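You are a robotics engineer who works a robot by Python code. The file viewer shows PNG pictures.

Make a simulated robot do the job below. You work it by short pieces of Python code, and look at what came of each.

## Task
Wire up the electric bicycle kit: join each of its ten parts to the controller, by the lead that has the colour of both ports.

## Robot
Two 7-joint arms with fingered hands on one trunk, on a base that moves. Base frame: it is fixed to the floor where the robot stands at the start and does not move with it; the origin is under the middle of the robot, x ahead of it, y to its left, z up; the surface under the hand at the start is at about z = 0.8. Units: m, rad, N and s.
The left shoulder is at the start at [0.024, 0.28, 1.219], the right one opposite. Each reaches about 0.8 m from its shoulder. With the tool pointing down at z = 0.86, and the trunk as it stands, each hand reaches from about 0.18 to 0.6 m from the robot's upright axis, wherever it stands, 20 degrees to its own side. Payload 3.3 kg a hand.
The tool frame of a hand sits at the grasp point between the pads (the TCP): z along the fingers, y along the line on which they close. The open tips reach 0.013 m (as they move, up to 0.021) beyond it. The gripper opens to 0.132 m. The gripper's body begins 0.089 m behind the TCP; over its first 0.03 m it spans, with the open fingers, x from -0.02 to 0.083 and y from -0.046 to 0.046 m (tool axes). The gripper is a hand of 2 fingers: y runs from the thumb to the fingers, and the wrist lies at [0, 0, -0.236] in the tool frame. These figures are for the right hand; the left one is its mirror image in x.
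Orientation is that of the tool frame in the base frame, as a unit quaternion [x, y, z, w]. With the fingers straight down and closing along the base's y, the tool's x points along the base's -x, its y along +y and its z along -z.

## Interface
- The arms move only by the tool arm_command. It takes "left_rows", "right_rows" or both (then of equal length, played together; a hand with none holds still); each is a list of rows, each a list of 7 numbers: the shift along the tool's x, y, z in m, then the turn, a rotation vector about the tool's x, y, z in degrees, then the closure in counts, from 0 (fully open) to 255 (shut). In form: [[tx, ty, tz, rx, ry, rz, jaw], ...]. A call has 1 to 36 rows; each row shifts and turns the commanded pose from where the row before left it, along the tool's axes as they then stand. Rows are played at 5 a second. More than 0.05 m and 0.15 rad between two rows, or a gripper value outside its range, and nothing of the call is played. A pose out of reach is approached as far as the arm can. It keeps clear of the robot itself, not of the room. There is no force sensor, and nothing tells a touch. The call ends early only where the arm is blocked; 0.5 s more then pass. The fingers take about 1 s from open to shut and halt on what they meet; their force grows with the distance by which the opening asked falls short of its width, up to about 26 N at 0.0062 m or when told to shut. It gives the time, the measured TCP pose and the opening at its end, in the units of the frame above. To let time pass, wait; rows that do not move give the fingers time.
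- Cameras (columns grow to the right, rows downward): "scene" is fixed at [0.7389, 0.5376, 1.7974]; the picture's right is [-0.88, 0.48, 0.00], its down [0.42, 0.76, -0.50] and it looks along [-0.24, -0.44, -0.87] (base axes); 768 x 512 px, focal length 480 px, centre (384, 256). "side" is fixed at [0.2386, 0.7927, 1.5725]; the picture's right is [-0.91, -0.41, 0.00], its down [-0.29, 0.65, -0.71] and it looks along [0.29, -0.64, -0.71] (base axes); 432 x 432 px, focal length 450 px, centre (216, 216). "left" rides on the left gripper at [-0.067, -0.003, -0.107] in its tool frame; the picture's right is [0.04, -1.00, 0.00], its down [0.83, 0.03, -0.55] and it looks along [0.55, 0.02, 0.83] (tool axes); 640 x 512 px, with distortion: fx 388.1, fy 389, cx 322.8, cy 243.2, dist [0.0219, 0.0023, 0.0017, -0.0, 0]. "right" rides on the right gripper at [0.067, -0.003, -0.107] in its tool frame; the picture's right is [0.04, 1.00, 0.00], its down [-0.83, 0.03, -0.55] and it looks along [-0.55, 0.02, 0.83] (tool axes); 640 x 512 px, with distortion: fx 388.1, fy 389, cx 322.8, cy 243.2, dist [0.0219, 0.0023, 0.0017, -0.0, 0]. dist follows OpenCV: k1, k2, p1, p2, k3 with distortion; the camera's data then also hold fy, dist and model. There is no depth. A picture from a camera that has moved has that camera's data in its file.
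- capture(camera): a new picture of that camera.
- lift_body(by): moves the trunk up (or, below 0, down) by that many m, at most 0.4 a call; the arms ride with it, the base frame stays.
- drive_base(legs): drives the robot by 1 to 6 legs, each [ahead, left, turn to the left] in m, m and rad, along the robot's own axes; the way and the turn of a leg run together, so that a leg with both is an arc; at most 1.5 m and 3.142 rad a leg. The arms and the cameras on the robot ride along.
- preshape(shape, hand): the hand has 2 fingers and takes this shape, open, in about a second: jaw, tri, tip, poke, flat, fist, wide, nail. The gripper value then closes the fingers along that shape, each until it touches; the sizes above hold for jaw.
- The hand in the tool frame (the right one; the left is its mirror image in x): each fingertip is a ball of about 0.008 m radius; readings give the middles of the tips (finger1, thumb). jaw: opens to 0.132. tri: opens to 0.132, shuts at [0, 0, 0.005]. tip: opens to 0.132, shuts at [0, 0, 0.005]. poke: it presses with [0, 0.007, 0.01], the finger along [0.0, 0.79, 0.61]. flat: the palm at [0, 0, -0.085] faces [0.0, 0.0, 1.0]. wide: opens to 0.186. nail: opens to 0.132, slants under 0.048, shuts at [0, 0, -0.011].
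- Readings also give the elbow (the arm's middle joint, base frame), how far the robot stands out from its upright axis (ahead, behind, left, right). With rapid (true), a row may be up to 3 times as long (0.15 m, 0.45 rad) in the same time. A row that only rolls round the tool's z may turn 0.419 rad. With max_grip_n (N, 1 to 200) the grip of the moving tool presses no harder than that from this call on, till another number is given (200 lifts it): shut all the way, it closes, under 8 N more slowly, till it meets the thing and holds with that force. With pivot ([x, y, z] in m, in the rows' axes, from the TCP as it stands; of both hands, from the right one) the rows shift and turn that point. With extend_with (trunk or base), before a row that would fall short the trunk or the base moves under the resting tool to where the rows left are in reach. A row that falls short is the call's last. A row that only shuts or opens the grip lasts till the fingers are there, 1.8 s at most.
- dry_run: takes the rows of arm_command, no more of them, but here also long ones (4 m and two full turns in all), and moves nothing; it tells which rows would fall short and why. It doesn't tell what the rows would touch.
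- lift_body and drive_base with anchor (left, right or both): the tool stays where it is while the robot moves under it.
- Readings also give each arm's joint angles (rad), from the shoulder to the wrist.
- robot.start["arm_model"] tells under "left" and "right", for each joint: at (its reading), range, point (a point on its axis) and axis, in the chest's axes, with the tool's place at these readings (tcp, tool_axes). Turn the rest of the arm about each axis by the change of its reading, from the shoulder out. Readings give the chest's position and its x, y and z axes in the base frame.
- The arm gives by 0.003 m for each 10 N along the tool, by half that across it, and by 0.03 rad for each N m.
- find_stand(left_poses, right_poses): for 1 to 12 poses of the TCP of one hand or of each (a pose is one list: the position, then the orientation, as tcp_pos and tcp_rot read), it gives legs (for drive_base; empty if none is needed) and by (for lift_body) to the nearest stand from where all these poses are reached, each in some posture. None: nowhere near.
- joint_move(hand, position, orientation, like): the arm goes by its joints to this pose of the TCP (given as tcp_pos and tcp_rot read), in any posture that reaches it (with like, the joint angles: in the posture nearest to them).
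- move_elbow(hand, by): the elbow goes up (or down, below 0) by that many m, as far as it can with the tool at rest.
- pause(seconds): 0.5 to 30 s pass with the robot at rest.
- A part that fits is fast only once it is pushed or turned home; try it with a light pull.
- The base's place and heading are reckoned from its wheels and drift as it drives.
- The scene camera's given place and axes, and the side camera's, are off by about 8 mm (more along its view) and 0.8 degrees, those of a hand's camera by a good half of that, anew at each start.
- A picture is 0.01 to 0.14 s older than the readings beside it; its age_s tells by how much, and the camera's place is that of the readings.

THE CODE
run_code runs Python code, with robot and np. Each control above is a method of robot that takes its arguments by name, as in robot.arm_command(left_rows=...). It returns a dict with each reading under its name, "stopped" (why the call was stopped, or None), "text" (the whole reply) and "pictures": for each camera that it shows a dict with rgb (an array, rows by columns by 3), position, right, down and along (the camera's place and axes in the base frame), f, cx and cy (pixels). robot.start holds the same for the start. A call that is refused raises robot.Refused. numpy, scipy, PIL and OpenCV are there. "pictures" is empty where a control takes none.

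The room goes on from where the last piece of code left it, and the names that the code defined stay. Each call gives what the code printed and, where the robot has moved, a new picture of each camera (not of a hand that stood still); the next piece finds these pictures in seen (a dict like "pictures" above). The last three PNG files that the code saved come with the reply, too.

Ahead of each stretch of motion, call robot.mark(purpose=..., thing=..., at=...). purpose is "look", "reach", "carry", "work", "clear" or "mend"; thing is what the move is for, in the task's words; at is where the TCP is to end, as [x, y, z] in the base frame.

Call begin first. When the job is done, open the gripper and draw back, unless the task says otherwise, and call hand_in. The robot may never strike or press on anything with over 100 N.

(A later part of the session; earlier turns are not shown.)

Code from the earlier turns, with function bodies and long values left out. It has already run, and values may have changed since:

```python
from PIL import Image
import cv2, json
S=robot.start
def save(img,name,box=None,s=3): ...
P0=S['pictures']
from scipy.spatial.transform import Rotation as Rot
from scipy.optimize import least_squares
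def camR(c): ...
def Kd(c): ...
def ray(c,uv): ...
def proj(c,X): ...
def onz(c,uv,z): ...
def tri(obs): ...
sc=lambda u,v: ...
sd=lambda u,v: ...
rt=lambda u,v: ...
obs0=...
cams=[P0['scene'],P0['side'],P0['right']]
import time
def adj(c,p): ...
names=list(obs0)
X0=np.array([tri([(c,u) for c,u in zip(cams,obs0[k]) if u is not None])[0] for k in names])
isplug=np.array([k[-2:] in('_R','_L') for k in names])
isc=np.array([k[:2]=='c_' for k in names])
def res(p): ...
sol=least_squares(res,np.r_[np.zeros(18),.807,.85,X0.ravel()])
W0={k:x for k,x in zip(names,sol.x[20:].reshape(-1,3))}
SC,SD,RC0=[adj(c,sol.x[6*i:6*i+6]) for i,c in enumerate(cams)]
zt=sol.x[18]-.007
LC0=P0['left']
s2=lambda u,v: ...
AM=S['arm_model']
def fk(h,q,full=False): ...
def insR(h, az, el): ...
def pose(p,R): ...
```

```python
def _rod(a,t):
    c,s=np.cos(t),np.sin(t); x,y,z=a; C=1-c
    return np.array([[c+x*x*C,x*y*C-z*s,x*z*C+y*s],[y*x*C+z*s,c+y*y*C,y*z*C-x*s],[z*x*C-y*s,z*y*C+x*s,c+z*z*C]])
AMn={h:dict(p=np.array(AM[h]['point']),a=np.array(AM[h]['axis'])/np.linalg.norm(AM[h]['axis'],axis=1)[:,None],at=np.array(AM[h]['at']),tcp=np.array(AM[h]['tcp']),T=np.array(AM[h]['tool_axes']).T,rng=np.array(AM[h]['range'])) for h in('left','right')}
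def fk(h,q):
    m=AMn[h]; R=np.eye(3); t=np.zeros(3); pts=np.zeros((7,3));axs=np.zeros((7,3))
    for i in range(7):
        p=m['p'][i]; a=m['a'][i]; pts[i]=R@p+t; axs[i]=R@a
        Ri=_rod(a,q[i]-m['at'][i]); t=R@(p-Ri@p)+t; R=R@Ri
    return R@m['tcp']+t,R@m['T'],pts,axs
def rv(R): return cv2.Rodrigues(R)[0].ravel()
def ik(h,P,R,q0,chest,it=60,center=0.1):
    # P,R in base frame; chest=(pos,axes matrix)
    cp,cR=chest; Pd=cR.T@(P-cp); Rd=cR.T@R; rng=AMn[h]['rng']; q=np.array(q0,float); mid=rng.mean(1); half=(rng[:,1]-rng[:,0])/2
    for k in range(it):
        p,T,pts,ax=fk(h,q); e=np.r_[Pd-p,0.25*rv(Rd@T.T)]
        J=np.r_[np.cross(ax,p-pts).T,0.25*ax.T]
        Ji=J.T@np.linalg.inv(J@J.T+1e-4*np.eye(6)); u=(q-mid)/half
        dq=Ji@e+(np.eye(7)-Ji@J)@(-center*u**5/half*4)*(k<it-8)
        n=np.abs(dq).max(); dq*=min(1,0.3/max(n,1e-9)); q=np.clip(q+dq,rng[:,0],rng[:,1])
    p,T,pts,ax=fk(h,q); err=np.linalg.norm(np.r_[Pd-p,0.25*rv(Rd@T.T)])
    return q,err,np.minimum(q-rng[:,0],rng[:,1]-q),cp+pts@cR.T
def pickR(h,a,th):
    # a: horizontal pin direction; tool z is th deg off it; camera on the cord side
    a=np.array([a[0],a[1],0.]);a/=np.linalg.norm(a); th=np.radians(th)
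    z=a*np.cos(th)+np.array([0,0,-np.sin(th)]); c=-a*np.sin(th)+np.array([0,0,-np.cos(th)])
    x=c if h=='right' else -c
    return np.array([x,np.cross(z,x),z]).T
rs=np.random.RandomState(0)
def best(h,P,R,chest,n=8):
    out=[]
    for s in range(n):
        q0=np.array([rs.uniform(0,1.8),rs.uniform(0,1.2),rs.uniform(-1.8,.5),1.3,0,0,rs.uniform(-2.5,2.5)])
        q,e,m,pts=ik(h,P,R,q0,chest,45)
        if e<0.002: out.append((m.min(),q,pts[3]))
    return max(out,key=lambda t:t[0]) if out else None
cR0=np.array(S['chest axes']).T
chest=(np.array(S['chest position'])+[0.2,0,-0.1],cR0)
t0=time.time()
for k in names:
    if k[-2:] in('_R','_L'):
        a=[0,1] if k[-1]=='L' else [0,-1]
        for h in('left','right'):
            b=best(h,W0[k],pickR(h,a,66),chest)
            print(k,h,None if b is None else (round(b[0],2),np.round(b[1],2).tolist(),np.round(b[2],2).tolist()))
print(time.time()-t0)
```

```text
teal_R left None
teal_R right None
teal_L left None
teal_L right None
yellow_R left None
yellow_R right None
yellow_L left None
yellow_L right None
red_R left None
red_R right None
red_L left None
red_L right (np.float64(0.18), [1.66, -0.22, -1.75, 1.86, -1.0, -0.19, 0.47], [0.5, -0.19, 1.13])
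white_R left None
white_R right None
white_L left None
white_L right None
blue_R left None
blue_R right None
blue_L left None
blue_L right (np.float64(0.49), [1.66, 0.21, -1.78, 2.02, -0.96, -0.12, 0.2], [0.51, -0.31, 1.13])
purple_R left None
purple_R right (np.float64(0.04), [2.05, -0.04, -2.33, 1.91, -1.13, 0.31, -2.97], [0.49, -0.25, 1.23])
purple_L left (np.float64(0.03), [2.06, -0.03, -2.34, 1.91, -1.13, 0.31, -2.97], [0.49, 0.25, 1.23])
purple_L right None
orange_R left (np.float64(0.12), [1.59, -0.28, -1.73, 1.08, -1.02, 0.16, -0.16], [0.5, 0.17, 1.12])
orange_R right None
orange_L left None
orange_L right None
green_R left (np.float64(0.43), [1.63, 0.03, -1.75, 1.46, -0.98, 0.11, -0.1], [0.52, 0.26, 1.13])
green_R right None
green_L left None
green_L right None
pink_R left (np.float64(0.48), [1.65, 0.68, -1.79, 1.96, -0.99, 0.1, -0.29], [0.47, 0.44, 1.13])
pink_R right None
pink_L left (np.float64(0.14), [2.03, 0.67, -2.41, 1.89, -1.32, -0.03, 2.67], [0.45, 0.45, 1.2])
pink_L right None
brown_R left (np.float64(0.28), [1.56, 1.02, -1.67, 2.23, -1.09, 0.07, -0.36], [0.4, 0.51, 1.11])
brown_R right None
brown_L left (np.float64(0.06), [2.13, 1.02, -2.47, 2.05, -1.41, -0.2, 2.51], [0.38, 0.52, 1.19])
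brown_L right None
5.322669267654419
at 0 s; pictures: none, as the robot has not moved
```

```python
for k in names:
    if k[:2] in('c_','p_'):
        for h in('left','right'):
            s=1 if h=='right' else -1
            o=[]
            for az in(0,15,30):
                b=best(h,W0[k]+[0,0,.015],insR(h,s*az,24),chest,4)
                o.append(None if b is None else (round(b[0],2),np.round(b[1],1).tolist()))
            print(k,h,o)
```

```text
c_brown left [(np.float64(0.25), [1.1, -0.1, -1.4, 1.6, -0.8, -1.7, -2.5]), (np.float64(0.43), [1.2, 0.0, -1.6, 1.8, -0.7, -1.5, -2.5]), (np.float64(0.48), [1.6, 0.1, -2.1, 1.9, -0.2, -1.1, -2.5])]
c_brown right [(np.float64(0.23), [1.0, 0.1, -1.3, 1.9, -0.9, -1.8, -2.5]), (np.float64(0.48), [1.3, 0.3, -1.7, 2.0, -0.9, -1.4, -2.3]), (np.float64(0.41), [0.3, 0.3, -0.7, 2.1, -0.1, -1.0, 2.0])]
c_yellow left [(np.float64(0.23), [1.0, -0.0, -1.4, 1.7, -0.8, -1.8, -2.5]), (np.float64(0.53), [1.2, 0.1, -1.6, 1.9, -0.9, -1.5, -2.3]), (np.float64(0.52), [0.4, 0.2, -1.0, 2.0, 0.3, -1.1, 1.9])]
c_yellow right [(np.float64(0.24), [1.0, 0.0, -1.4, 1.8, -0.7, -1.8, -2.6]), (np.float64(0.48), [1.3, 0.2, -2.1, 1.9, 1.0, -1.5, 2.5]), (np.float64(0.48), [0.6, 0.4, -1.1, 2.0, 0.2, -1.1, 2.2])]
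c_purple left [(np.float64(0.0), [0.2, -0.4, -0.9, 1.8, 1.3, -0.6, 0.9]), (np.float64(0.35), [1.3, 0.3, -1.8, 2.0, -0.4, -1.5, -2.6]), (np.float64(0.44), [0.5, 0.3, -0.9, 2.1, 0.1, -1.0, 2.1])]
c_purple right [(np.float64(0.24), [1.3, -0.1, -2.0, 1.6, 0.8, -1.8, 2.8]), (np.float64(0.48), [1.2, 0.1, -1.6, 1.8, -0.8, -1.5, -2.4]), (np.float64(0.57), [0.5, 0.2, -1.1, 1.9, 0.4, -1.1, 1.9])]
c_orange left [(np.float64(0.24), [1.0, 0.2, -1.3, 2.0, -0.8, -1.8, -2.5]), (np.float64(0.43), [1.4, 0.3, -1.8, 2.1, -0.8, -1.4, -2.2]), (np.float64(0.39), [0.2, 0.2, -0.5, 2.1, -0.3, -1.0, 2.0])]
c_orange right [(np.float64(0.18), [1.2, -0.2, -1.9, 1.5, 0.6, -1.7, 2.8]), (np.float64(0.14), [0.5, -0.3, -1.2, 1.6, 1.2, -0.9, 1.3]), (np.float64(0.43), [1.6, 0.0, -2.1, 1.8, -0.4, -1.1, -2.4])]
c_blue left [(np.float64(0.12), [0.1, -0.3, -0.8, 2.0, 1.2, -0.7, 0.7]), (np.float64(0.36), [0.3, 0.2, -0.9, 2.2, 0.9, -1.1, 1.3]), (np.float64(0.35), [0.2, 0.3, -0.4, 2.2, -0.5, -0.9, 2.3])]
c_blue right [(np.float64(0.06), [1.1, -0.3, -1.5, 1.3, -0.7, -1.7, -2.5]), (np.float64(0.24), [1.3, -0.2, -1.6, 1.5, -0.7, -1.4, -2.5]), (np.float64(0.42), [0.8, 0.0, -1.4, 1.7, 0.5, -1.1, 2.1])]
c_pink left [(np.float64(0.23), [1.2, -0.2, -1.5, 1.4, -0.9, -1.6, -2.4]), (np.float64(0.41), [1.4, 0.0, -1.8, 1.6, -0.7, -1.3, -2.4]), (np.float64(0.45), [1.6, 0.1, -2.1, 1.7, -0.2, -1.0, -2.6])]
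c_pink right [(np.float64(0.11), [0.4, -0.3, -0.9, 1.7, 1.3, -0.8, 1.0]), (np.float64(0.61), [1.5, 0.3, -1.9, 1.9, -0.6, -1.2, -2.3]), (np.float64(0.53), [0.3, 0.1, -0.5, 1.9, -0.3, -1.0, 2.0])]
c_white left [(np.float64(0.39), [1.2, -0.0, -1.5, 1.6, -0.7, -1.6, -2.5]), (np.float64(0.5), [1.5, 0.1, -1.8, 1.7, -0.7, -1.3, -2.3]), (np.float64(0.59), [0.6, 0.2, -0.9, 1.8, 0.0, -1.0, 2.2])]
c_white right [(np.float64(0.41), [1.1, 0.0, -1.4, 1.6, -0.9, -1.6, -2.4]), (np.float64(0.56), [0.8, 0.2, -1.4, 1.8, 0.9, -1.2, 2.0]), (np.float64(0.64), [0.6, 0.2, -0.9, 1.9, -0.1, -1.0, 2.2])]
c_teal left [(np.float64(0.41), [1.1, 0.1, -1.5, 1.7, -0.6, -1.6, -2.6]), (np.float64(0.62), [1.5, 0.2, -1.9, 1.9, -0.6, -1.3, -2.3]), (np.float64(0.61), [0.5, 0.3, -0.8, 1.9, -0.2, -1.0, 2.2])]
c_teal right [(np.float64(0.29), [1.2, -0.1, -1.5, 1.5, -0.9, -1.6, -2.4]), (np.float64(0.43), [1.5, 0.0, -1.8, 1.7, -0.8, -1.3, -2.2]), (np.float64(0.46), [0.5, 0.1, -0.8, 1.8, 0.1, -1.0, 1.9])]
c_red left [(np.float64(0.42), [1.1, 0.2, -1.4, 1.8, -0.8, -1.6, -2.5]), (np.float64(0.52), [0.4, 0.1, -0.9, 1.9, 0.7, -1.1, 1.5]), (np.float64(0.51), [0.3, 0.1, -0.4, 2.0, -0.4, -1.0, 2.0])]
c_red right [(np.float64(0.19), [1.1, -0.2, -1.8, 1.3, 0.7, -1.5, 2.6]), (np.float64(0.33), [0.9, -0.1, -1.5, 1.5, 0.8, -1.2, 2.1]), (np.float64(0.45), [1.6, 0.0, -2.1, 1.7, -0.2, -1.0, -2.5])]
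c_green left [(np.float64(0.44), [1.1, 0.3, -1.4, 1.9, -0.9, -1.6, -2.4]), (np.float64(0.5), [0.4, 0.3, -0.9, 2.0, 0.5, -1.1, 1.8]), (np.float64(0.52), [0.3, 0.2, -0.2, 2.0, -0.6, -0.9, 2.2])]
c_green right [(np.float64(0.03), [1.2, -0.4, -1.6, 1.1, -0.7, -1.5, -2.4]), (np.float64(0.22), [0.9, -0.2, -1.5, 1.4, 0.8, -1.2, 2.2]), (np.float64(0.35), [1.6, -0.1, -2.0, 1.6, -0.3, -1.0, -2.5])]
p_yellow left [None, None, None]
p_yellow right [(np.float64(0.5), [0.2, 0.1, 0.1, 2.0, -0.4, -1.0, 1.9]), (np.float64(0.46), [0.3, 0.6, -0.0, 1.9, -0.7, -0.6, 2.5]), (np.float64(0.5), [0.4, 0.7, 0.0, 1.7, -1.0, -0.3, 2.5])]
p_orange left [None, None, None]
p_orange right [(np.float64(0.17), [1.6, 0.7, -2.0, 2.3, -1.1, -1.5, -1.7]), (np.float64(0.2), [-0.0, 0.5, -0.0, 2.3, -0.6, -0.9, 2.5]), (np.float64(0.32), [0.0, 0.8, -0.1, 2.2, -0.7, -0.4, 2.7])]
p_brown left [None, (np.float64(0.02), [0.9, -0.4, -1.7, 1.2, 0.8, -1.3, 2.3]), (np.float64(0.2), [0.7, -0.2, -1.4, 1.4, 0.5, -1.0, 2.1])]
p_brown right [(np.float64(0.31), [1.4, 0.6, -2.0, 2.2, -0.2, -1.6, -2.7]), (np.float64(0.26), [0.4, 0.6, -1.0, 2.2, 0.5, -1.1, 2.0]), (np.float64(0.32), [0.1, 0.4, -0.1, 2.2, -0.8, -0.8, 2.4])]
p_teal left [None, None, None]
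p_teal right [(np.float64(0.62), [0.5, 0.2, -0.7, 1.7, 0.5, -1.0, 1.8]), (np.float64(0.76), [0.4, 0.4, -0.4, 1.8, -0.3, -0.8, 2.2]), (np.float64(0.67), [0.5, 0.3, -0.1, 1.6, -0.8, -0.6, 2.2])]
p_pink left [None, (np.float64(0.16), [1.5, -0.2, -1.9, 0.9, -0.4, -0.8, -2.5]), (np.float64(0.26), [0.9, -0.1, -0.9, 1.1, -0.1, -0.7, 2.2])]
p_pink right [(np.float64(0.53), [1.5, 0.1, -1.9, 1.4, -0.6, -1.1, -2.3]), (np.float64(0.46), [0.6, 0.1, -0.6, 1.5, 0.1, -0.9, 1.9]), (np.float64(0.62), [0.7, 0.2, -0.5, 1.5, -0.5, -0.7, 2.2])]
p_green left [(np.float64(0.33), [1.4, -0.1, -1.8, 1.1, -0.6, -1.1, -2.3]), (np.float64(0.49), [1.5, 0.1, -2.1, 1.3, -0.3, -0.8, -2.5]), (np.float64(0.43), [0.7, 0.0, -0.6, 1.4, -0.3, -0.7, 2.0])]
p_green right [(np.float64(0.2), [1.4, -0.2, -1.8, 1.0, -0.5, -1.1, -2.4]), (np.float64(0.32), [0.8, -0.1, -1.0, 1.2, 0.3, -0.8, 2.1]), (np.float64(0.45), [0.8, 0.0, -0.8, 1.3, -0.2, -0.7, 2.2])]
p_white left [(np.float64(0.57), [1.6, 0.4, -2.0, 1.6, -0.4, -1.0, -2.4]), (np.float64(0.72), [0.6, 0.3, -0.5, 1.6, -0.3, -0.8, 2.2]), (np.float64(0.66), [0.6, 0.3, -0.1, 1.5, -0.8, -0.6, 2.2])]
p_white right [None, None, None]
p_red left [(np.float64(0.73), [0.5, 0.4, -0.3, 1.8, -0.2, -1.0, 2.2]), (np.float64(0.67), [0.5, 0.4, -0.0, 1.7, -0.8, -0.7, 2.3]), (np.float64(0.43), [0.7, 0.8, -0.5, 1.5, -0.7, -0.2, 2.6])]
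p_red right [None, None, None]
p_blue left [(np.float64(0.22), [-0.0, 0.1, -0.6, 2.3, 1.0, -0.9, 1.0]), (np.float64(0.2), [0.3, 0.9, -0.8, 2.3, 0.3, -0.9, 2.3]), (np.float64(0.3), [0.0, 0.6, -0.0, 2.2, -0.8, -0.6, 2.5])]
p_blue right [None, None, (np.float64(0.06), [0.9, -0.3, -1.6, 1.2, 0.4, -1.1, 2.5])]
p_purple left [(np.float64(0.28), [0.3, 1.0, -0.8, 2.2, 0.3, -1.0, 2.5]), (np.float64(0.36), [-0.0, 0.7, 0.1, 2.2, -0.6, -0.6, 2.6]), (np.float64(0.22), [0.3, 1.3, -0.7, 2.0, -0.2, -0.2, 2.8])]
p_purple right [None, None, None]
at 0 s; pictures: none, as the robot has not moved
```

```python
# idealised arm, chest axes (y mirrored for the left)
LU=np.array([0.030,0,-0.291]); LF=np.array([-0.028,0,-0.198]); L56=0.071; L6T=0.2365
RNG=AMn['right']['rng']
def Rx(t):
    c,s=np.cos(t),np.sin(t);o=np.zeros_like(c);l=o+1; return np.stack([np.stack([l,o,o],-1),np.stack([o,c,-s],-1),np.stack([o,s,c],-1)],-2)
def Ry(t):
    c,s=np.cos(t),np.sin(t);o=np.zeros_like(c);l=o+1; return np.stack([np.stack([c,o,s],-1),np.stack([o,l,o],-1),np.stack([-s,o,c],-1)],-2)
def Rz(t):
    c,s=np.cos(t),np.sin(t);o=np.zeros_like(c);l=o+1; return np.stack([np.stack([c,-s,o],-1),np.stack([s,c,o],-1),np.stack([o,o,l],-1)],-2)
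T0=np.array([[0,1,0],[1,0,0],[0,0,-1.]]).T
SH=np.array([0.0154,-0.2803,0.001]); MY=np.diag([1,-1,1.]); MX=np.diag([-1,1,1.])
def allik(h,P,R,chest,n7=49):
    cp,cR=chest; P=cR.T@(np.array(P)-cp); R=cR.T@R
    if h=='left': P=MY@P; R=MY@R@MX
    q7=np.linspace(-3.0,3.0,n7); R6=(R@T0.T)@Rz(q7)   # joint 7 axis is -z
    W6=P-L6T*R[:,2]; g=np.linspace(-2.0,2.0,41)
    def ev(R6,q6):
        R5=R6@Ry(q6); W5=W6+L56*R5[...,:,2]
        s=np.einsum('...ji,...j->...i',R5,SH-W5); return R5,W5,s
    outs=[]
    for sg in(1,-1):
        def f(s): return np.hypot(s[...,0]+LF[0],sg*np.hypot(s[...,1],s[...,2])+LF[2])-np.linalg.norm(LU)
        R5,W5,s=ev(R6[:,None],g[None,:]); F=f(s); i,j=np.nonzero(F[:,:-1]*F[:,1:]<0)
        if not len(i): continue
        q6=g[j]+(g[1]-g[0])*F[i,j]/(F[i,j]-F[i,j+1]); R5,W5,s=ev(R6[i],q6)
        q5=np.arctan2(sg*s[:,1],sg*s[:,2])   # R5=R4@Rx(-q5)
        q5=-q5; R4=R5@Rx(q5); E=W5-R4@LF
        u=np.einsum('nji,nj->ni',R4,E-SH); q4=np.arctan2(u[:,0],u[:,2])-np.arctan2(LU[0],LU[2]); q4=(q4+np.pi)%(2*np.pi)-np.pi
        R3=R4@Ry(q4)
        e=Rot.from_matrix(R3).as_euler('YXZ')
        for alt in(0,1):
            a=e if not alt else np.c_[e[:,0]+np.pi,np.pi-e[:,1],e[:,2]+np.pi]
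            q=np.c_[-a[:,0],-a[:,1],-a[:,2],q4,q5,q6,q7[i]]; q[:,:3]=(q[:,:3]+np.pi)%(2*np.pi)-np.pi
            m=np.minimum(q-RNG[:,0],RNG[:,1]-q).min(1); ok=m>0
            Ew=(E@MY if h=='left' else E)@cR.T+cp
            outs.append(np.c_[q,m,Ew][ok])
    return np.concatenate(outs) if outs else np.zeros((0,11))
for h in('left','right'):
    ch=(np.array(S['chest position']),cR0); R=Rot.from_quat(S[h+'_tcp_rot']).as_matrix()
    o=allik(h,S[h+'_tcp_pos'],R,ch,121); print(len(o))
    if len(o):
        k=np.argmin(np.abs(o[:,:7]-S[h+'_joint angles']).sum(1)); print(np.round(o[k],2),S[h+'_joint angles'])
        print(np.round([np.linalg.norm(cR0@fk(h,q[:7])[0]+ch[0]-S[h+'_tcp_pos']) for q in o[::5]],3))
```

```text
4
[ 2.4   0.45 -2.03  1.95 -1.23  0.64 -1.7   0.23  0.22  0.38  1.41] [2.257, 0.489, -1.798, 1.929, -1.461, 0.576, -1.737]
[0.002]
10
[ 2.28  0.15 -1.88  1.51 -1.43  0.69  1.3   0.03  0.26 -0.29  1.4 ] [2.279, 0.159, -1.861, 1.536, -1.44, 0.681, 1.321]
[0.003 0.003]
at 0 s; pictures: none, as the robot has not moved
```

```python
def CH(bx,by,lz,yaw=0):
    Rw=Rz(np.array(float(yaw))); return (np.array([bx,by,lz])+Rw@np.array(S['chest position']),Rw@cR0)
def okE(o,ch):
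    E=o[:,8:11]; El=(E-ch[0])@ch[1]
    return o[((E[:,2]>0.92)|(E[:,0]<0.24))&((np.abs(El[:,1])>0.27)|(El[:,0]>0.17))]
def bm(h,P,R,ch):
    o=okE(allik(h,P,R,ch),ch); return o[np.argmax(o[:,7])] if len(o) else None
plugs=[k for k in names if k[-2:] in('_R','_L')]
def pickB(h,a,th): return pickR(h,a,th)@np.diag([-1,-1,1.])
confs=[(bx,lz) for bx in(0.0,0.1,0.2) for lz in(-.15,0,.12)]
print(' '*16,confs)
for fn,th in((pickR,66),(pickB,40)):
  print(fn.__name__)
  for k in plugs:
    a=[0,1] if k[-1]=='L' else [0,-1]
    for h in('left','right'):
        r=[bm(h,W0[k],fn(h,a,th),CH(bx,0,lz)) for bx,lz in confs]
        if any(b is not None for b in r): print('%9s %5s'%(k,h),' '.join('    .     ' if b is None else '%.2f/%4.1f '%(b[7],b[6]) for b in r))
```

```text
[(0.0, -0.15), (0.0, 0), (0.0, 0.12), (0.1, -0.15), (0.1, 0), (0.1, 0.12), (0.2, -0.15), (0.2, 0), (0.2, 0.12)]
pickR
   teal_R right     .      0.18/ 2.5  0.56/ 1.0      .      0.00/-3.0  0.42/ 0.2      .          .      0.48/ 0.4 
   teal_L right 0.55/ 0.0  0.63/-0.4  0.61/-0.9  0.29/ 0.2  0.53/-0.1  0.75/-0.6      .      0.23/ 0.1  0.66/-0.8 
 yellow_R  left 0.55/ 0.0  0.63/-0.4  0.62/-0.8  0.20/ 0.2  0.51/-0.1  0.76/-0.6      .      0.21/ 0.1  0.64/-0.8 
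 yellow_L  left 0.14/ 2.4  0.22/ 2.2  0.66/ 0.8  0.10/ 2.8  0.17/ 2.5  0.55/ 0.8      .      0.17/-0.4  0.62/ 0.8 
    red_R right 0.06/ 2.8  0.23/ 2.8  0.51/ 1.2      .          .      0.25/ 0.6      .          .      0.20/ 0.8 
    red_L  left     .      0.05/ 1.8      .      0.03/-2.9  0.00/-3.0  0.18/ 1.8  0.09/-2.5  0.02/-2.6      .     
    red_L right 0.15/-0.1  0.03/-0.2      .      0.27/ 0.1  0.26/-0.4  0.16/-1.0  0.20/ 0.5  0.25/ 0.0  0.30/-0.9 
  white_R  left     .          .          .          .          .          .      0.00/ 0.2  0.01/-0.4      .     
  white_R right 0.08/ 2.6  0.21/ 1.6      .      0.00/-3.0      .      0.32/ 1.6  0.23/-2.6  0.11/-2.8  0.11/ 0.9 
  white_L  left 0.09/ 2.6  0.15/ 1.6      .      0.00/-3.0      .      0.30/ 1.6  0.23/-2.6  0.12/-2.8  0.12/ 0.9 
   blue_R right 0.07/ 2.5  0.21/ 1.4      .      0.00/ 3.0  0.13/ 2.9  0.38/-0.4  0.01/-2.9      .      0.21/ 0.6 
   blue_L right 0.36/-0.4  0.24/-0.4      .      0.58/ 0.0  0.55/-0.4  0.41/-0.9  0.42/ 0.4  0.53/ 0.0  0.60/-0.6 
 purple_R right 0.06/ 1.1      .          .      0.10/ 2.9  0.19/ 2.8  0.39/ 1.0  0.00/-3.0  0.00/-3.0  0.21/ 0.8 
 purple_L  left 0.06/ 1.1      .          .      0.09/ 2.9  0.20/ 2.8  0.39/ 1.0  0.00/-3.0  0.00/-3.0  0.21/ 0.8 
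 orange_R  left     .          .          .          .          .          .      0.13/-0.1  0.06/-0.5      .     
 orange_R right     .          .          .          .      0.14/ 0.8      .          .      0.00/ 3.0  0.25/ 0.9 
 orange_L  left 0.08/ 2.6  0.19/ 2.5  0.49/ 0.9  0.00/ 3.0  0.00/ 3.0  0.31/-0.4      .      0.13/-2.9  0.21/ 0.6 
  green_R  left     .          .          .      0.22/-0.1  0.08/-0.1      .      0.44/ 0.0  0.40/-0.4  0.24/-0.8 
  green_L  left     .          .          .      0.07/ 2.5  0.22/-0.6      .      0.00/ 3.0  0.00/ 3.0  0.35/ 1.5 
   pink_R  left 0.27/-2.4      .          .      0.46/-0.4  0.56/-0.6  0.55/-0.9  0.43/-0.1  0.61/-0.5  0.70/-0.9 
   pink_L  left 0.32/ 0.6      .          .      0.04/-2.9  0.25/ 2.2  0.69/ 0.5      .      0.20/ 2.6  0.49/-0.6 
  brown_R  left 0.46/-0.8  0.51/-0.9      .      0.40/-0.5  0.56/-0.8  0.73/-1.0  0.22/-0.2  0.48/-0.6  0.69/-1.0 
  brown_L  left 0.33/-2.6  0.59/ 0.6      .      0.07/-2.9  0.23/ 2.2  0.73/ 0.8  0.09/ 2.9  0.11/-0.1  0.56/ 0.8 
pickB
   teal_R right     .          .      0.52/-1.6      .          .      0.21/-2.2      .          .      0.14/-2.0 
   teal_L right 0.38/ 2.6  0.71/ 2.2  0.74/ 2.1  0.13/ 2.9  0.62/ 2.2  0.96/ 2.0      .      0.33/ 2.1  0.83/ 1.8 
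 yellow_R  left 0.38/ 2.6  0.71/ 2.2  0.76/ 2.1  0.13/ 2.9  0.60/ 2.2  0.98/ 2.0      .      0.32/ 2.1  0.82/ 1.8 
 yellow_L  left     .      0.12/-2.8  0.63/-1.8      .      0.02/-2.6  0.37/-1.5      .      0.02/-2.4  0.31/-2.1 
    red_R right     .          .          .          .          .      0.14/-1.1      .          .          .     
    red_L right 0.38/ 2.6  0.42/ 2.5      .      0.13/-2.9  0.59/ 2.4  0.42/ 2.1  0.13/-2.9  0.63/ 2.4  0.57/ 2.0 
  white_R  left 0.16/ 2.8      .          .      0.32/ 2.6  0.28/ 2.5      .      0.19/-2.8  0.40/ 2.5  0.25/ 2.1 
  white_R right     .          .          .          .          .          .          .          .      0.09/-1.1 
  white_L  left     .          .          .          .          .          .          .          .      0.06/-1.0 
  white_L right 0.07/ 2.9      .          .      0.26/ 2.6  0.20/ 2.5      .      0.16/-2.8  0.34/ 2.5  0.16/ 2.1 
   blue_R right     .      0.26/-2.1      .          .          .      0.35/-1.9  0.01/ 0.4      .      0.03/-2.1 
   blue_L right 0.50/ 2.5  0.50/ 2.5      .      0.36/ 2.6  0.68/ 2.2  0.58/ 2.2  0.00/ 3.0  0.63/ 2.4  0.82/ 2.1 
 purple_R  left     .          .          .      0.05/ 2.9      .          .      0.22/ 2.8  0.15/ 2.5      .     
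 purple_R right     .          .          .          .      0.12/-1.6      .          .          .      0.22/-1.6 
 purple_L  left     .          .          .          .      0.14/-1.6      .          .          .      0.21/-1.6 
 purple_L right     .          .          .      0.03/ 2.9      .          .      0.20/ 2.8  0.14/ 2.5      .     
 orange_R  left     .          .          .      0.31/ 2.6      .          .      0.38/ 2.6  0.44/ 2.5      .     
 orange_L  left     .      0.21/-1.8      .          .          .      0.36/-1.5      .          .          .     
  green_R  left     .          .          .      0.50/ 2.5  0.39/ 2.5      .      0.28/ 2.6  0.66/ 2.2  0.46/ 2.2 
  green_L  left     .          .          .          .      0.15/-2.5      .          .          .      0.24/-2.2 
  green_L right     .          .          .          .          .          .      0.06/ 2.9      .          .     
   pink_R  left 0.47/ 2.5      .          .      0.54/ 2.4  0.75/ 2.2      .      0.38/ 2.6  0.75/ 2.2  0.93/ 2.0 
   pink_L  left 0.31/-2.4      .          .          .      0.22/ 2.6      .          .          .      0.41/-1.5 
  brown_R  left 0.65/ 2.2  0.46/ 2.4      .      0.61/ 2.4  0.83/ 2.1  0.63/ 2.1  0.37/ 2.5  0.73/ 2.1  0.95/ 1.9 
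  brown_L  left 0.10/ 1.1  0.51/-2.4      .          .      0.16/-2.8  0.65/-2.0      .      0.04/-2.6  0.41/-1.6
at 0 s; pictures: none, as the robot has not moved
```

```python
save(P0['scene']['rgb'],'a.png',(480,270,768,512),4.5)
save(P0['left']['rgb'],'b.png',(0,70,380,400),3.4)
save(P0['side']['rgb'],'c.png',(0,200,432,432),3.2)
```

```text
at 0 s; pictures: a.png, b.png, c.png
```

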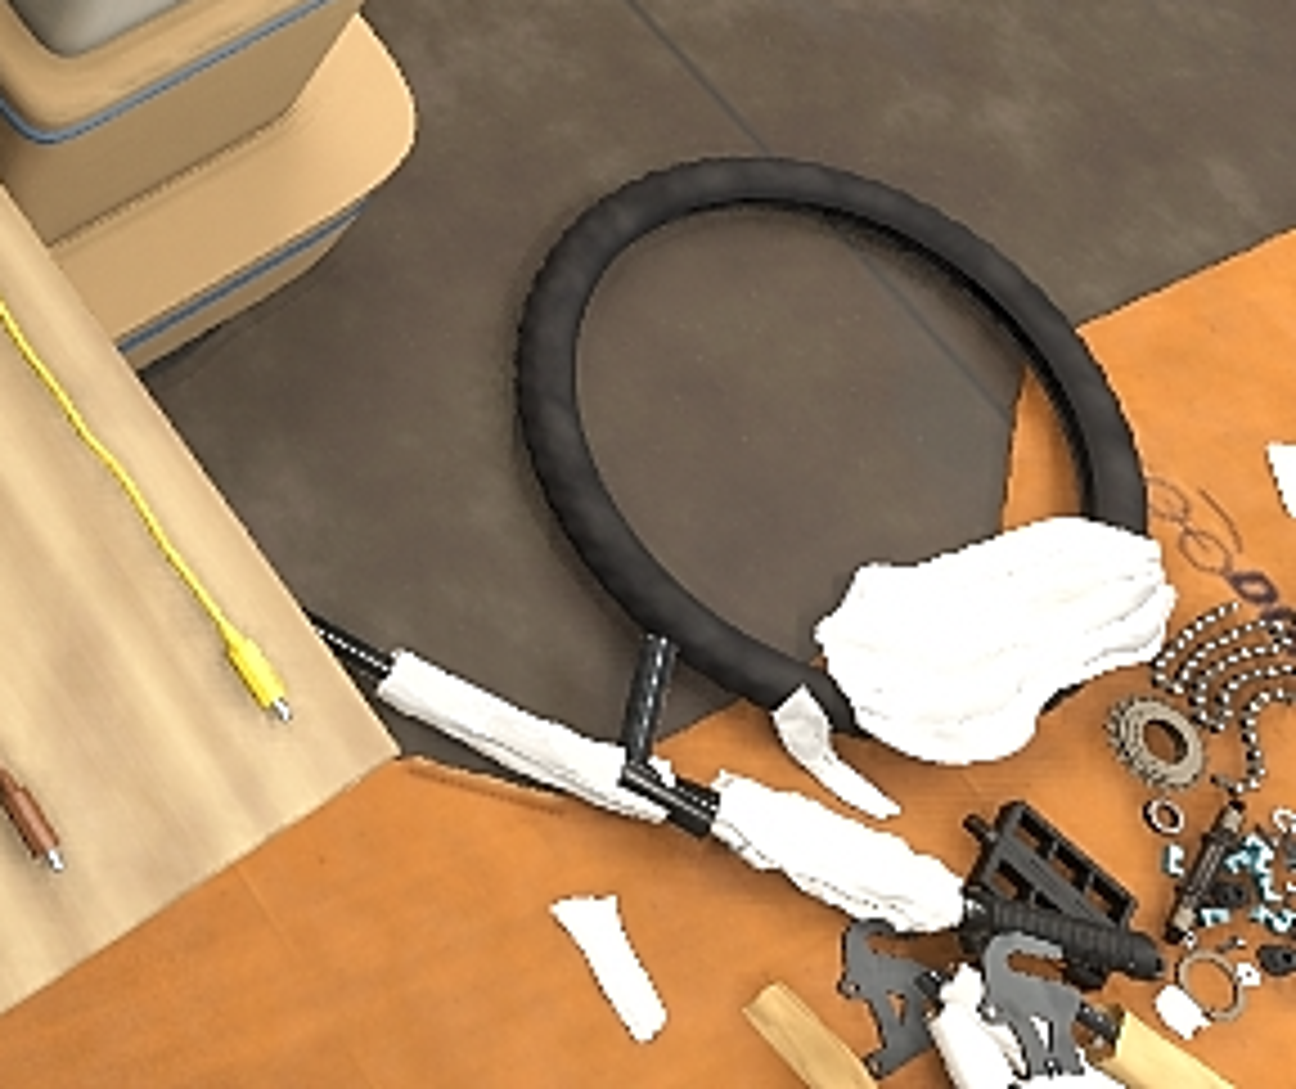

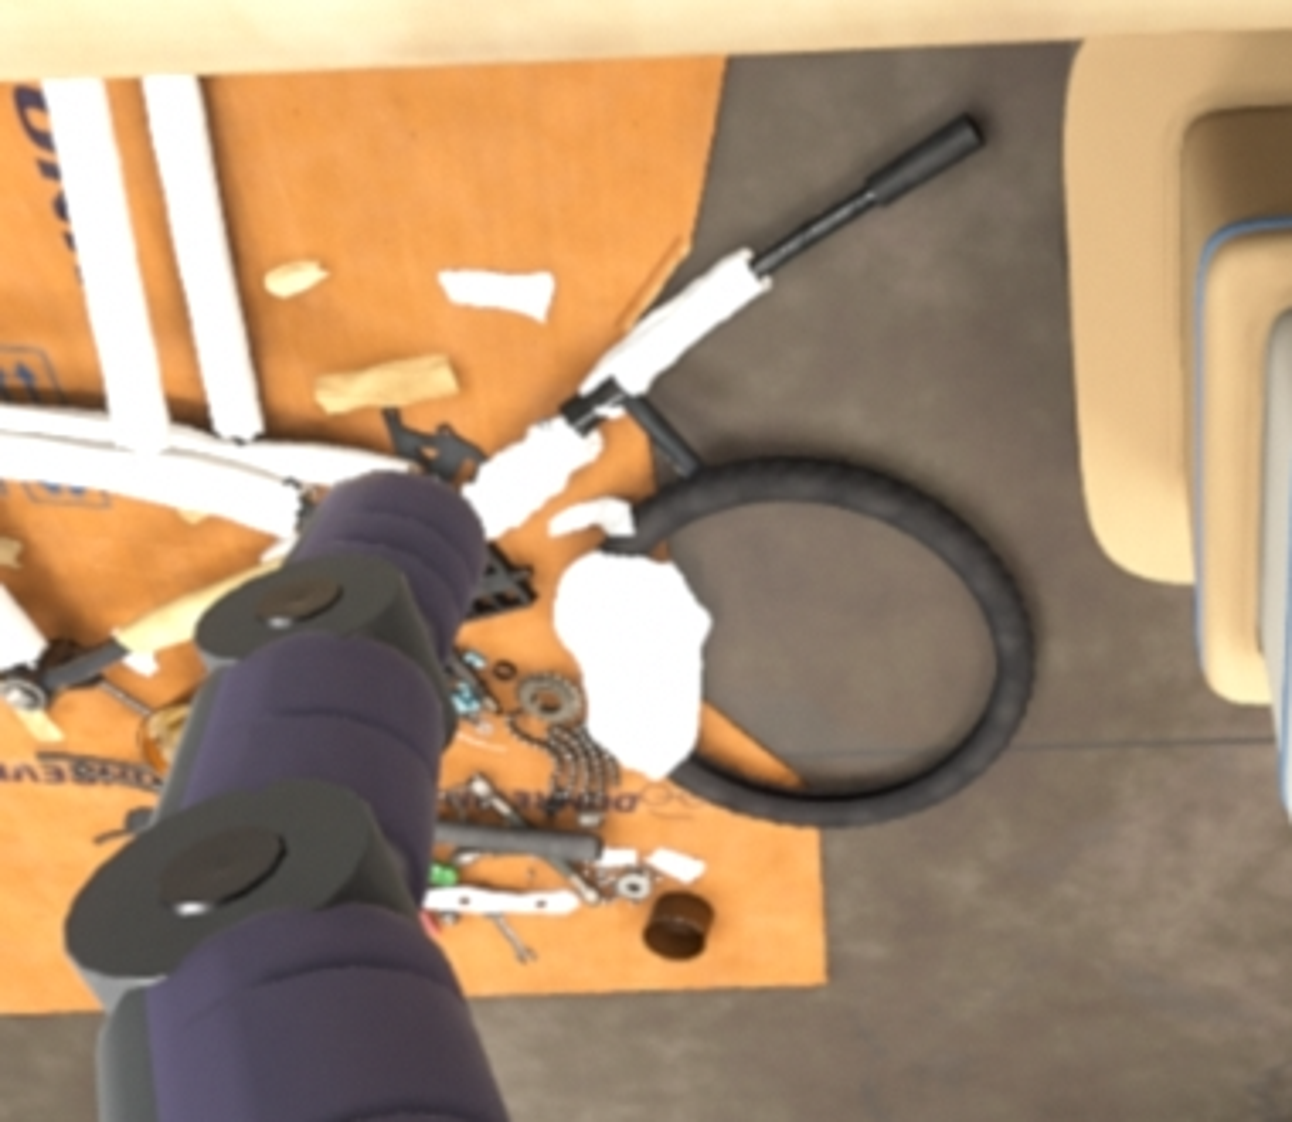

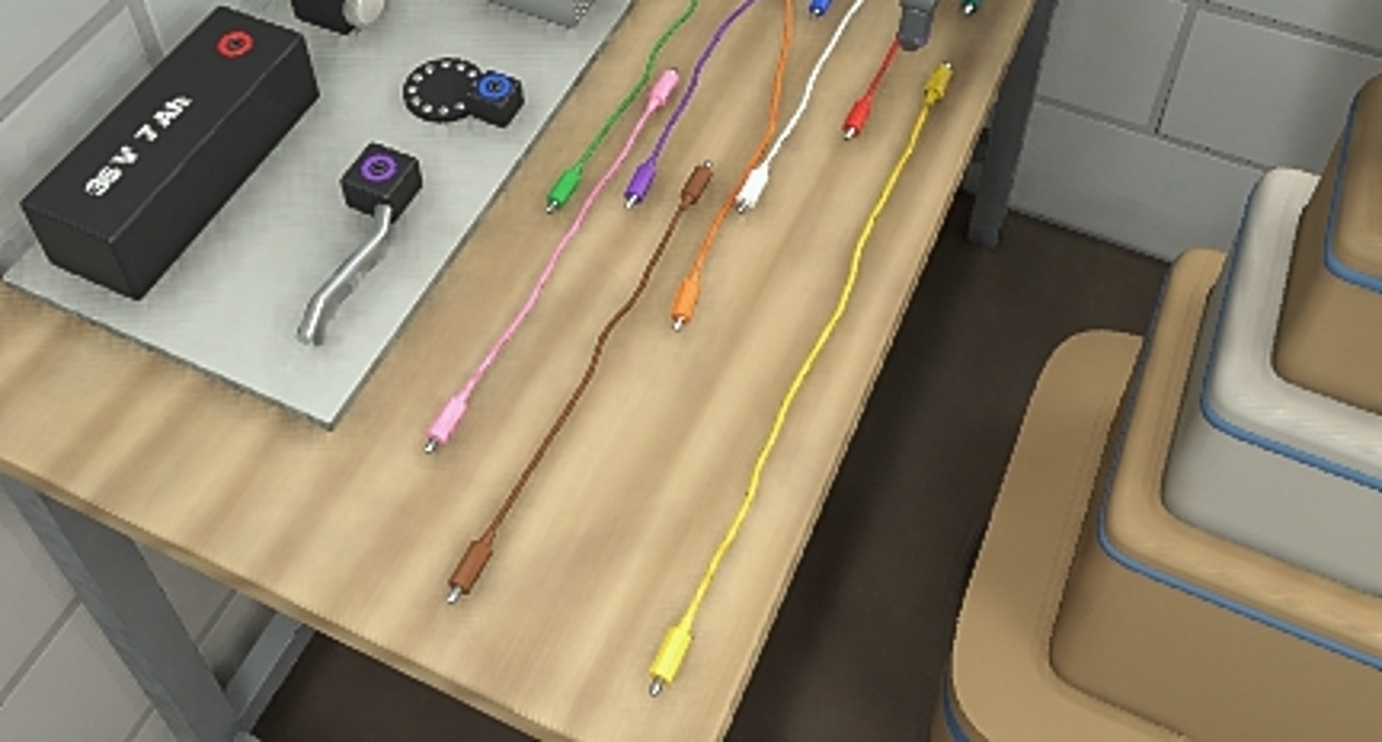

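```python
lb=lambda u,v:(u/3.4,70+v/3.4); sa=lambda u,v:(480+u/4.5,270+v/4.5); sc3=lambda u,v:(u/3.2,200+v/3.2)
print('wrap end',tri([(SC,sa(390,672)),(LC0,lb(760,268))]))
print('grip end',onz(LC0,lb(975,130),0.02)); print('tyre',[np.round(onz(LC0,lb(*p),0.02),2) for p in[(1033,660),(960,520),(800,455),(830,825)]])
print('right leg foot',onz(SD,sc3(985,243),0)); print('wall',onz(SD,sc3(1010,210),0),onz(SD,sc3(1170,262),0))
print('base edge',[np.round(onz(LC0,lb(*p),0.15),2) for p in[(1063,150),(1075,400),(1100,550)]],[np.round(onz(SD,sc3(*p),0.15),2) for p in[(1040,365),(960,620)]])
```

```text
wrap end (array([-0.01954104,  0.55098091, -0.02784429]), [array([-2.2,  0.7]), array([-0.4,  2.5])])
grip end [0.12016279 0.32774764 0.02      ]
tyre [array([-0.45,  0.32,  0.02]), array([-0.27,  0.38,  0.02]), array([-0.19,  0.53,  0.02]), array([-0.68,  0.58,  0.02])]
right leg foot [ 0.37083516 -0.46490833  0.        ]
wall [ 0.35545224 -0.53493334  0.        ] [ 1.34707640e-01 -5.38198496e-01 -2.22044605e-16]
base edge [array([0.14, 0.25, 0.15]), array([-0.08,  0.25,  0.15]), array([-0.23,  0.23,  0.15])] [array([ 0.25, -0.2 ,  0.15]), array([0.25, 0.12, 0.15])]
at 0 s; pictures: none, as the robot has not moved
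```

```python
t0=time.time()
def search(h,P,a,bxs=(0.22,),bys=(0.,),yaws=(0,),lzs=(-.1,0,.06,.12,.18),ths=(66,),fn=pickR):
    bb=None
    for bx in bxs:
      for by in bys:
        for yw in yaws:
          for lz in lzs:
            for th in ths:
                b=bm(h,P,fn(h,a,th),CH(bx,by,lz,yw))
                if b is not None and(bb is None or b[7]>bb[0]): bb=(round(float(b[7]),2),bx,by,yw,lz,th,np.round(b[:7],1).tolist())
    return bb
for k in plugs:
    a=[0,1] if k[-1]=='L' else [0,-1]
    for h in('left','right'):
        r=[search(h,W0[k],a,ths=(th,)) for th in(56,66,76)]
        r2=search(h,W0[k],a,bxs=(.12,.22),bys=(0,-.07,-.13),yaws=(-.3,0,.3),lzs=(0,.06,.12),ths=(68,))
        print(k,h,[None if x is None else (x[0],x[4],x[6][6]) for x in r],'|',r2)
print(time.time()-t0)
```

```text
teal_R left [None, None, None] | None
teal_R right [(0.57, 0.18, 1.8), (0.74, 0.18, 1.4), (0.77, 0.18, 2.0)] | (0.53, 0.12, 0, 0.3, 0.12, 68, [-0.6, 0.2, 0.3, 2.0, 0.0, -1.5, 0.1])
teal_L left [None, None, None] | (0.16, 0.12, -0.13, -0.3, 0.06, 68, [1.5, -0.2, -2.3, 1.7, -1.2, 0.1, -2.5])
teal_L right [(0.9, 0.18, -1.2), (0.84, 0.18, -1.1), (0.69, 0.18, -0.8)] | (0.74, 0.12, -0.07, 0.3, 0.12, 68, [0.8, 0.4, -1.7, 1.7, -0.7, -0.7, -0.4])
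yellow_R left [(0.9, 0.18, -1.4), (0.86, 0.18, -1.1), (0.7, 0.18, -0.8)] | (0.72, 0.12, -0.13, 0, 0.12, 68, [0.8, 0.8, -1.6, 1.8, -0.7, -0.4, -0.9])
yellow_R right [None, None, None] | None
yellow_L left [(0.78, 0.18, 1.6), (0.85, 0.18, 1.2), (0.89, 0.18, 1.8)] | (0.96, 0.12, -0.13, -0.3, 0.12, 68, [0.3, 1.5, -1.6, 1.4, -0.4, -0.3, 1.9])
yellow_L right [None, None, None] | None
red_R left [None, None, None] | (0.33, 0.12, -0.13, -0.3, 0, 68, [1.2, -0.1, -1.5, 1.4, -1.1, -0.4, 0.0])
red_R right [(0.28, 0.18, 1.0), (0.41, 0.18, 0.9), (0.55, 0.18, 1.4)] | (0.38, 0.12, 0, -0.3, 0.12, 68, [0.5, 0.1, -0.6, 1.2, -1.0, -1.6, 1.2])
red_L left [None, (0.01, 0.18, 2.9), (0.38, 0.18, 1.5)] | (0.33, 0.12, -0.13, 0.3, 0.12, 68, [0.5, -0.1, -0.7, 1.1, -1.0, -1.7, 1.4])
red_L right [(0.47, 0.06, -0.6), (0.31, 0.12, -0.8), (0.14, 0.12, -0.8)] | (0.53, 0.12, 0, 0.3, 0.12, 68, [0.8, 0.1, -1.5, 1.3, -0.8, -0.6, -0.5])
white_R left [(0.19, 0.06, -0.8), (0.02, 0.06, -0.8), None] | (0.7, 0.12, -0.13, -0.3, 0.12, 68, [1.0, 0.3, -1.8, 1.4, -0.7, -0.4, -0.4])
white_R right [(0.1, 0.18, 2.4), (0.35, 0.18, 1.9), (0.45, 0.18, 0.0)] | (0.23, 0.12, -0.07, 0, 0.12, 68, [0.5, -0.2, -0.7, 1.0, -0.7, -1.7, 1.4])
white_L left [(0.25, 0.18, 1.5), (0.34, 0.18, 0.1), (0.45, 0.18, 0.0)] | (0.47, 0.12, -0.13, 0.3, 0.12, 68, [0.6, 0.1, -0.7, 1.0, -0.6, -1.5, 0.9])
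white_L right [(0.13, 0, -0.5), None, None] | (0.24, 0.12, 0, 0.3, 0, 68, [1.2, -0.2, -1.4, 1.1, -1.1, -0.4, -0.2])
blue_R left [None, None, None] | (0.38, 0.12, -0.13, -0.3, 0, 68, [1.3, -0.0, -1.6, 1.2, -1.0, -0.2, -0.1])
blue_R right [(0.35, 0.18, 1.8), (0.44, 0.18, 1.5), (0.54, 0.18, 1.2)] | (0.35, 0.12, 0, -0.3, 0.12, 68, [0.7, -0.1, -0.8, 0.8, -0.4, -1.5, 0.8])
blue_L left [None, None, (0.0, 0.12, 2.1)] | (0.28, 0.22, -0.13, -0.3, 0, 68, [1.7, -0.1, -2.3, 2.1, -1.2, 0.0, -2.4])
blue_L right [(0.75, 0.12, -0.9), (0.62, 0.12, -0.6), (0.44, 0.12, -0.4)] | (0.74, 0.12, 0, 0.3, 0.12, 68, [1.0, 0.5, -1.7, 1.5, -0.7, -0.4, -0.5])
purple_R left [None, None, None] | (0.58, 0.12, -0.13, -0.3, 0, 68, [1.4, 0.2, -1.8, 1.4, -0.9, -0.1, -0.1])
purple_R right [(0.41, 0.18, 1.5), (0.51, 0.18, 1.6), (0.55, 0.18, 1.4)] | (0.43, 0.12, 0, 0, 0.12, 68, [0.7, 0.0, -0.6, 0.9, -0.8, -1.6, 1.2])
purple_L left [(0.41, 0.18, 1.6), (0.51, 0.18, 1.6), (0.55, 0.18, 1.4)] | (0.53, 0.12, -0.13, 0, 0.12, 68, [0.6, 0.3, -0.4, 1.0, -0.9, -1.5, 1.1])
purple_L right [None, None, None] | (0.12, 0.22, 0, 0.3, 0, 68, [1.2, -0.3, -1.4, 1.0, -1.1, -0.4, -0.2])
orange_R left [(0.32, -0.1, -0.1), (0.15, -0.1, -0.1), None] | (0.73, 0.12, -0.13, -0.3, 0.12, 68, [1.1, 0.3, -1.7, 1.0, -0.7, -0.0, -0.6])
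orange_R right [(0.15, 0.12, 1.0), (0.28, 0.12, 1.0), (0.32, 0.18, 1.2)] | (0.44, 0.12, 0, 0.3, 0.12, 68, [0.7, 0.1, -0.5, 0.8, -1.0, -1.6, 1.6])
orange_L left [(0.31, 0.18, 0.1), (0.43, 0.18, 0.0), (0.54, 0.18, 1.2)] | (0.64, 0.12, -0.13, 0.3, 0.12, 68, [0.7, 0.2, -0.7, 0.9, -0.8, -1.3, 0.9])
orange_L right [None, None, None] | None
green_R left [(0.61, -0.1, -0.1), (0.45, -0.1, 0.0), (0.27, -0.1, 0.0)] | (0.77, 0.22, -0.13, -0.3, 0.12, 68, [0.9, 0.7, -1.6, 1.7, -0.7, -0.4, -0.6])
green_R right [None, (0.06, 0.06, 0.9), (0.15, 0.06, 0.5)] | (0.26, 0.12, 0, 0.3, 0.06, 68, [0.8, -0.1, -0.4, 0.6, -1.0, -1.7, 1.6])
green_L left [(0.43, 0.18, 1.0), (0.53, 0.18, 1.2), (0.6, 0.18, 1.2)] | (0.67, 0.12, -0.13, 0, 0.12, 68, [0.7, 0.3, -0.5, 0.7, -0.5, -1.3, 0.8])
green_L right [None, None, None] | None
pink_R left [(0.89, 0.18, -1.1), (0.82, 0.18, -1.0), (0.69, 0.18, -0.9)] | (0.84, 0.12, -0.13, -0.3, 0.12, 68, [1.0, 1.1, -1.7, 1.4, -0.6, 0.2, -1.0])
pink_R right [None, None, None] | None
pink_L left [(0.69, 0.18, 1.2), (0.74, 0.18, 1.0), (0.74, 0.18, 0.8)] | (0.78, 0.12, -0.13, -0.3, 0.12, 68, [0.1, 0.7, 0.3, 1.0, -0.7, -1.2, 0.5])
pink_L right [None, None, None] | None
brown_R left [(0.92, 0.18, -1.2), (0.85, 0.18, -1.1), (0.71, 0.18, -1.0)] | (0.93, 0.12, -0.13, -0.3, 0.12, 68, [0.8, 1.3, -1.6, 1.5, -0.5, 0.2, -1.1])
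brown_R right [None, None, None] | None
brown_L left [(0.78, 0.18, 1.2), (0.82, 0.18, 0.9), (0.78, 0.18, 0.4)] | (0.9, 0.22, -0.13, -0.3, 0.06, 68, [0.3, 1.7, -1.4, 1.6, -0.5, -0.3, 1.9])
brown_L right [None, None, None] | None
4.642134428024292
at 0 s; pictures: none, as the robot has not moved
```

```python
def bmf(h,P,R,ch,fam):
    o=okE(allik(h,P,R,ch,61),ch); o=o[(o[:,6]>-0.3)&(o[:,5]<-0.3)] if fam=='D' else o[o[:,6]<0.6]
    return o[np.argmax(o[:,7])] if len(o) else None
def mg(b): return ' -- ' if b is None else '%.2f'%b[7]
plan={'green':('p_green',30,'c_green',-15),'white':('c_white',15,'p_white',-10),'red':('c_red',10,'p_red',0),'orange':('p_orange',0,'c_orange',-10),'purple':('c_purple',10,'p_purple',0)}
for col,(pr,azr,pl,azl) in plan.items():
  print(col)
  for yw in(0,.15):
    for th in(66,72):
      print(' yaw',yw,'th',th,' | '.join('lz%.2f '%lz+' '.join([mg(bmf('right',W0[col+'_R'],pickR('right',[0,-1],th),ch,'D')),mg(bmf('left',W0[col+'_L'],pickR('left',[0,1],th),ch,'D')),mg(bmf('right',W0[pr]+[0,0,.015],insR('right',azr,90-th),ch,'D')),mg(bmf('left',W0[pl]+[0,0,.015],insR('left',azl,90-th),ch,'D'))]) for lz in(0.03,0.06,0.09,0.12,.15) for ch in[CH(.23,0,lz,yw)]))
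```

```text
green
 yaw 0 th 66 lz0.03 0.02  --  0.48 0.78 | lz0.06 0.08 0.03 0.10 0.78 | lz0.09 0.05 0.14  --  0.76 | lz0.12  --  0.25  --  0.70 | lz0.15  --  0.42  --  0.64
 yaw 0 th 72 lz0.03 0.03  --  0.20 0.73 | lz0.06 0.14 0.07  --  0.72 | lz0.09 0.12 0.17  --  0.70 | lz0.12 0.10 0.28  --  0.67 | lz0.15 0.03 0.45  --  0.40
 yaw 0.15 th 66 lz0.03  --   --  0.65 0.71 | lz0.06 0.02 0.10 0.60 0.69 | lz0.09 0.14 0.21 0.30 0.64 | lz0.12 0.18 0.39  --  0.59 | lz0.15 0.13 0.43  --  0.50
 yaw 0.15 th 72 lz0.03  --  0.03 0.64 0.70 | lz0.06 0.02 0.13 0.40 0.67 | lz0.09 0.14 0.23 0.00 0.61 | lz0.12 0.22 0.40  --  0.50 | lz0.15 0.22 0.46  --  0.20
white
 yaw 0 th 66 lz0.03  --   --  0.57 0.77 | lz0.06  --   --  0.54 0.73 | lz0.09  --   --  0.50 0.70 | lz0.12 0.09 0.10 0.45 0.50 | lz0.15 0.20 0.20 0.20 0.10
 yaw 0 th 72 lz0.03  --   --  0.51 0.77 | lz0.06  --   --  0.50 0.72 | lz0.09 0.04 0.05 0.45 0.50 | lz0.12 0.15 0.16 0.30 0.10 | lz0.15 0.26 0.27  --  0.13
 yaw 0.15 th 66 lz0.03  --   --  0.54 0.63 | lz0.06  --   --  0.53 0.60 | lz0.09  --  0.02 0.55 0.50 | lz0.12 0.06 0.13 0.54  --  | lz0.15 0.17 0.24 0.50  -- 
 yaw 0.15 th 72 lz0.03  --   --  0.51 0.63 | lz0.06  --   --  0.52 0.40 | lz0.09 0.03 0.07 0.51 0.10 | lz0.12 0.14 0.18 0.48  --  | lz0.15 0.25 0.29 0.00  -- 
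red
 yaw 0 th 66 lz0.03  --   --  0.26 0.83 | lz0.06  --   --  0.22 0.81 | lz0.09 0.10  --  0.17 0.80 | lz0.12 0.20  --  0.00 0.78 | lz0.15 0.30  --   --  0.50
 yaw 0 th 72 lz0.03  --   --  0.21 0.85 | lz0.06 0.07  --  0.17 0.81 | lz0.09 0.18  --  0.10 0.80 | lz0.12 0.28 0.10  --  0.40 | lz0.15 0.39 0.21  --  0.10
 yaw 0.15 th 66 lz0.03  --   --  0.36 0.76 | lz0.06 0.02  --  0.34 0.73 | lz0.09 0.13  --  0.30 0.70 | lz0.12 0.23  --  0.20 0.50 | lz0.15 0.32  --   --  0.00
 yaw 0.15 th 72 lz0.03  --   --  0.29 0.77 | lz0.06 0.12  --  0.28 0.72 | lz0.09 0.22  --  0.24 0.50 | lz0.12 0.32  --   --  0.10 | lz0.15 0.42  --   --  0.12
orange
 yaw 0 th 66 lz0.03  --   --  0.50 0.51 | lz0.06 0.01  --  0.61 0.54 | lz0.09 0.12 0.10 0.74 0.54 | lz0.12 0.27 0.20 0.81 0.53 | lz0.15 0.27 0.30 0.67 0.52
 yaw 0 th 72 lz0.03  --   --  0.56 0.51 | lz0.06 0.02 0.05 0.69 0.52 | lz0.09 0.12 0.16 0.53 0.53 | lz0.12 0.29 0.27 0.40 0.50 | lz0.15 0.32 0.37 0.34 0.10
 yaw 0.15 th 66 lz0.03  --   --  0.40 0.54 | lz0.06  --   --  0.53 0.54 | lz0.09 0.06 0.11 0.65 0.53 | lz0.12 0.17 0.21 0.54 0.48 | lz0.15 0.35 0.32 0.42 0.30
 yaw 0.15 th 72 lz0.03  --   --  0.47 0.51 | lz0.06  --  0.05 0.32 0.52 | lz0.09 0.10 0.16 0.35 0.49 | lz0.12 0.21 0.27 0.21 0.30 | lz0.15 0.33 0.37 0.27 0.00
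purple
 yaw 0 th 66 lz0.03  --   --  0.30 0.60 | lz0.06  --   --  0.32 0.71 | lz0.09 0.07 0.07 0.31 0.83 | lz0.12 0.17 0.17 0.27 0.70 | lz0.15 0.28 0.28  --  0.50
 yaw 0 th 72 lz0.03  --   --  0.15 0.66 | lz0.06  --   --  0.25 0.73 | lz0.09 0.11 0.11 0.25 0.55 | lz0.12 0.22 0.22 0.00 0.40 | lz0.15 0.33 0.33  --  0.30
 yaw 0.15 th 66 lz0.03  --   --  0.02 0.71 | lz0.06  --  0.02 0.12 0.82 | lz0.09 0.03 0.12 0.25 0.89 | lz0.12 0.14 0.23 0.32 0.60 | lz0.15 0.25 0.41 0.10 0.40
 yaw 0.15 th 72 lz0.03  --   --   --  0.78 | lz0.06  --  0.05  --  0.80 | lz0.09 0.09 0.16 0.16 0.60 | lz0.12 0.20 0.27 0.20 0.40 | lz0.15 0.31 0.43  --  0.20
at 0 s; pictures: none, as the robot has not moved
```

```python
def toolpose(r,h): return np.array(r[h+'_tcp_pos'],float),Rot.from_quat(r[h+'_tcp_rot']).as_matrix()
def camintool(r,h,c):
    p,R=toolpose(r,h); return R.T@(c['position']-p),R.T@camR(c)
NOM={}
for h in('left','right'):
    NOM[h]=camintool(S,h,P0[h]); print(h,np.round(NOM[h][0],4),np.round(NOM[h][1].T,4).tolist())
def toolcam(h,he=np.zeros(6)):
    c=dict(P0[h]); c.pop('rgb'); c['position']=NOM[h][0]+he[:3]; c['right'],c['down'],c['along']=(Rot.from_rotvec(he[3:]).as_matrix()@NOM[h][1]).T; return c
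def sph(c,X,r,n=60):
    d=X-c['position'];L=np.linalg.norm(d);d=d/L;u=np.cross(d,[0,1,0.]);u/=np.linalg.norm(u);v=np.cross(d,u);t=np.linspace(0,2*np.pi,n)
    k=np.sqrt(1-(r/L)**2); return proj(c,X-d*r*r/L+r*k*(np.outer(np.cos(t),u)+np.outer(np.sin(t),v)))
def zoom(img,ctr,half,s,curves=(),cols=((255,255,0),(0,255,255),(255,0,255),(0,255,0))):
    hx,hy=(half,half) if np.isscalar(half) else half
    x0,y0=ctr[0]-hx,ctr[1]-hy; M=np.array([[s,0,-x0*s],[0,s,-y0*s]],float)
    o=cv2.warpAffine(img,M,(int(2*hx*s),int(2*hy*s)),flags=cv2.INTER_CUBIC)
    for i,cu in enumerate(curves):
        for p in np.atleast_2d(cu):
            cv2.circle(o,(int(round((p[0]-x0)*s)),int(round((p[1]-y0)*s))),1,cols[i%len(cols)],-1)
    return o
rows=[]
for h in('left','right'):
    c=toolcam(h); rr=[]
    for X in np.array(S[h+'_fingertips']):
        rr.append(zoom(P0[h]['rgb'],proj(c,X),55,5,[sph(c,X,.008)])); print(h,X,proj(c,X))
    rows.append(np.hstack(rr))
Image.fromarray(np.vstack(rows)).save('a.png')
```

```text
left [-0.0675 -0.0011 -0.1063] [[0.0403, -0.9992, 0.0006], [0.8318, 0.0332, -0.5542], [0.5537, 0.0228, 0.8324]]
right [ 0.0666 -0.0047 -0.1067] [[0.0368, 0.9993, -0.0017], [-0.832, 0.0297, -0.554], [-0.5536, 0.0218, 0.8325]]
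left [0.0002 0.0738 0.0049] [109.1636397  235.00072329]
left [-0.0007 -0.0743  0.0053] [554.34036194 216.79042239]
right [-0.0006  0.0742  0.0049] [548.72256632 232.90074076]
right [ 0.0006 -0.074   0.0048] [102.97196098 216.18737852]
at 0 s; pictures: a.png
```

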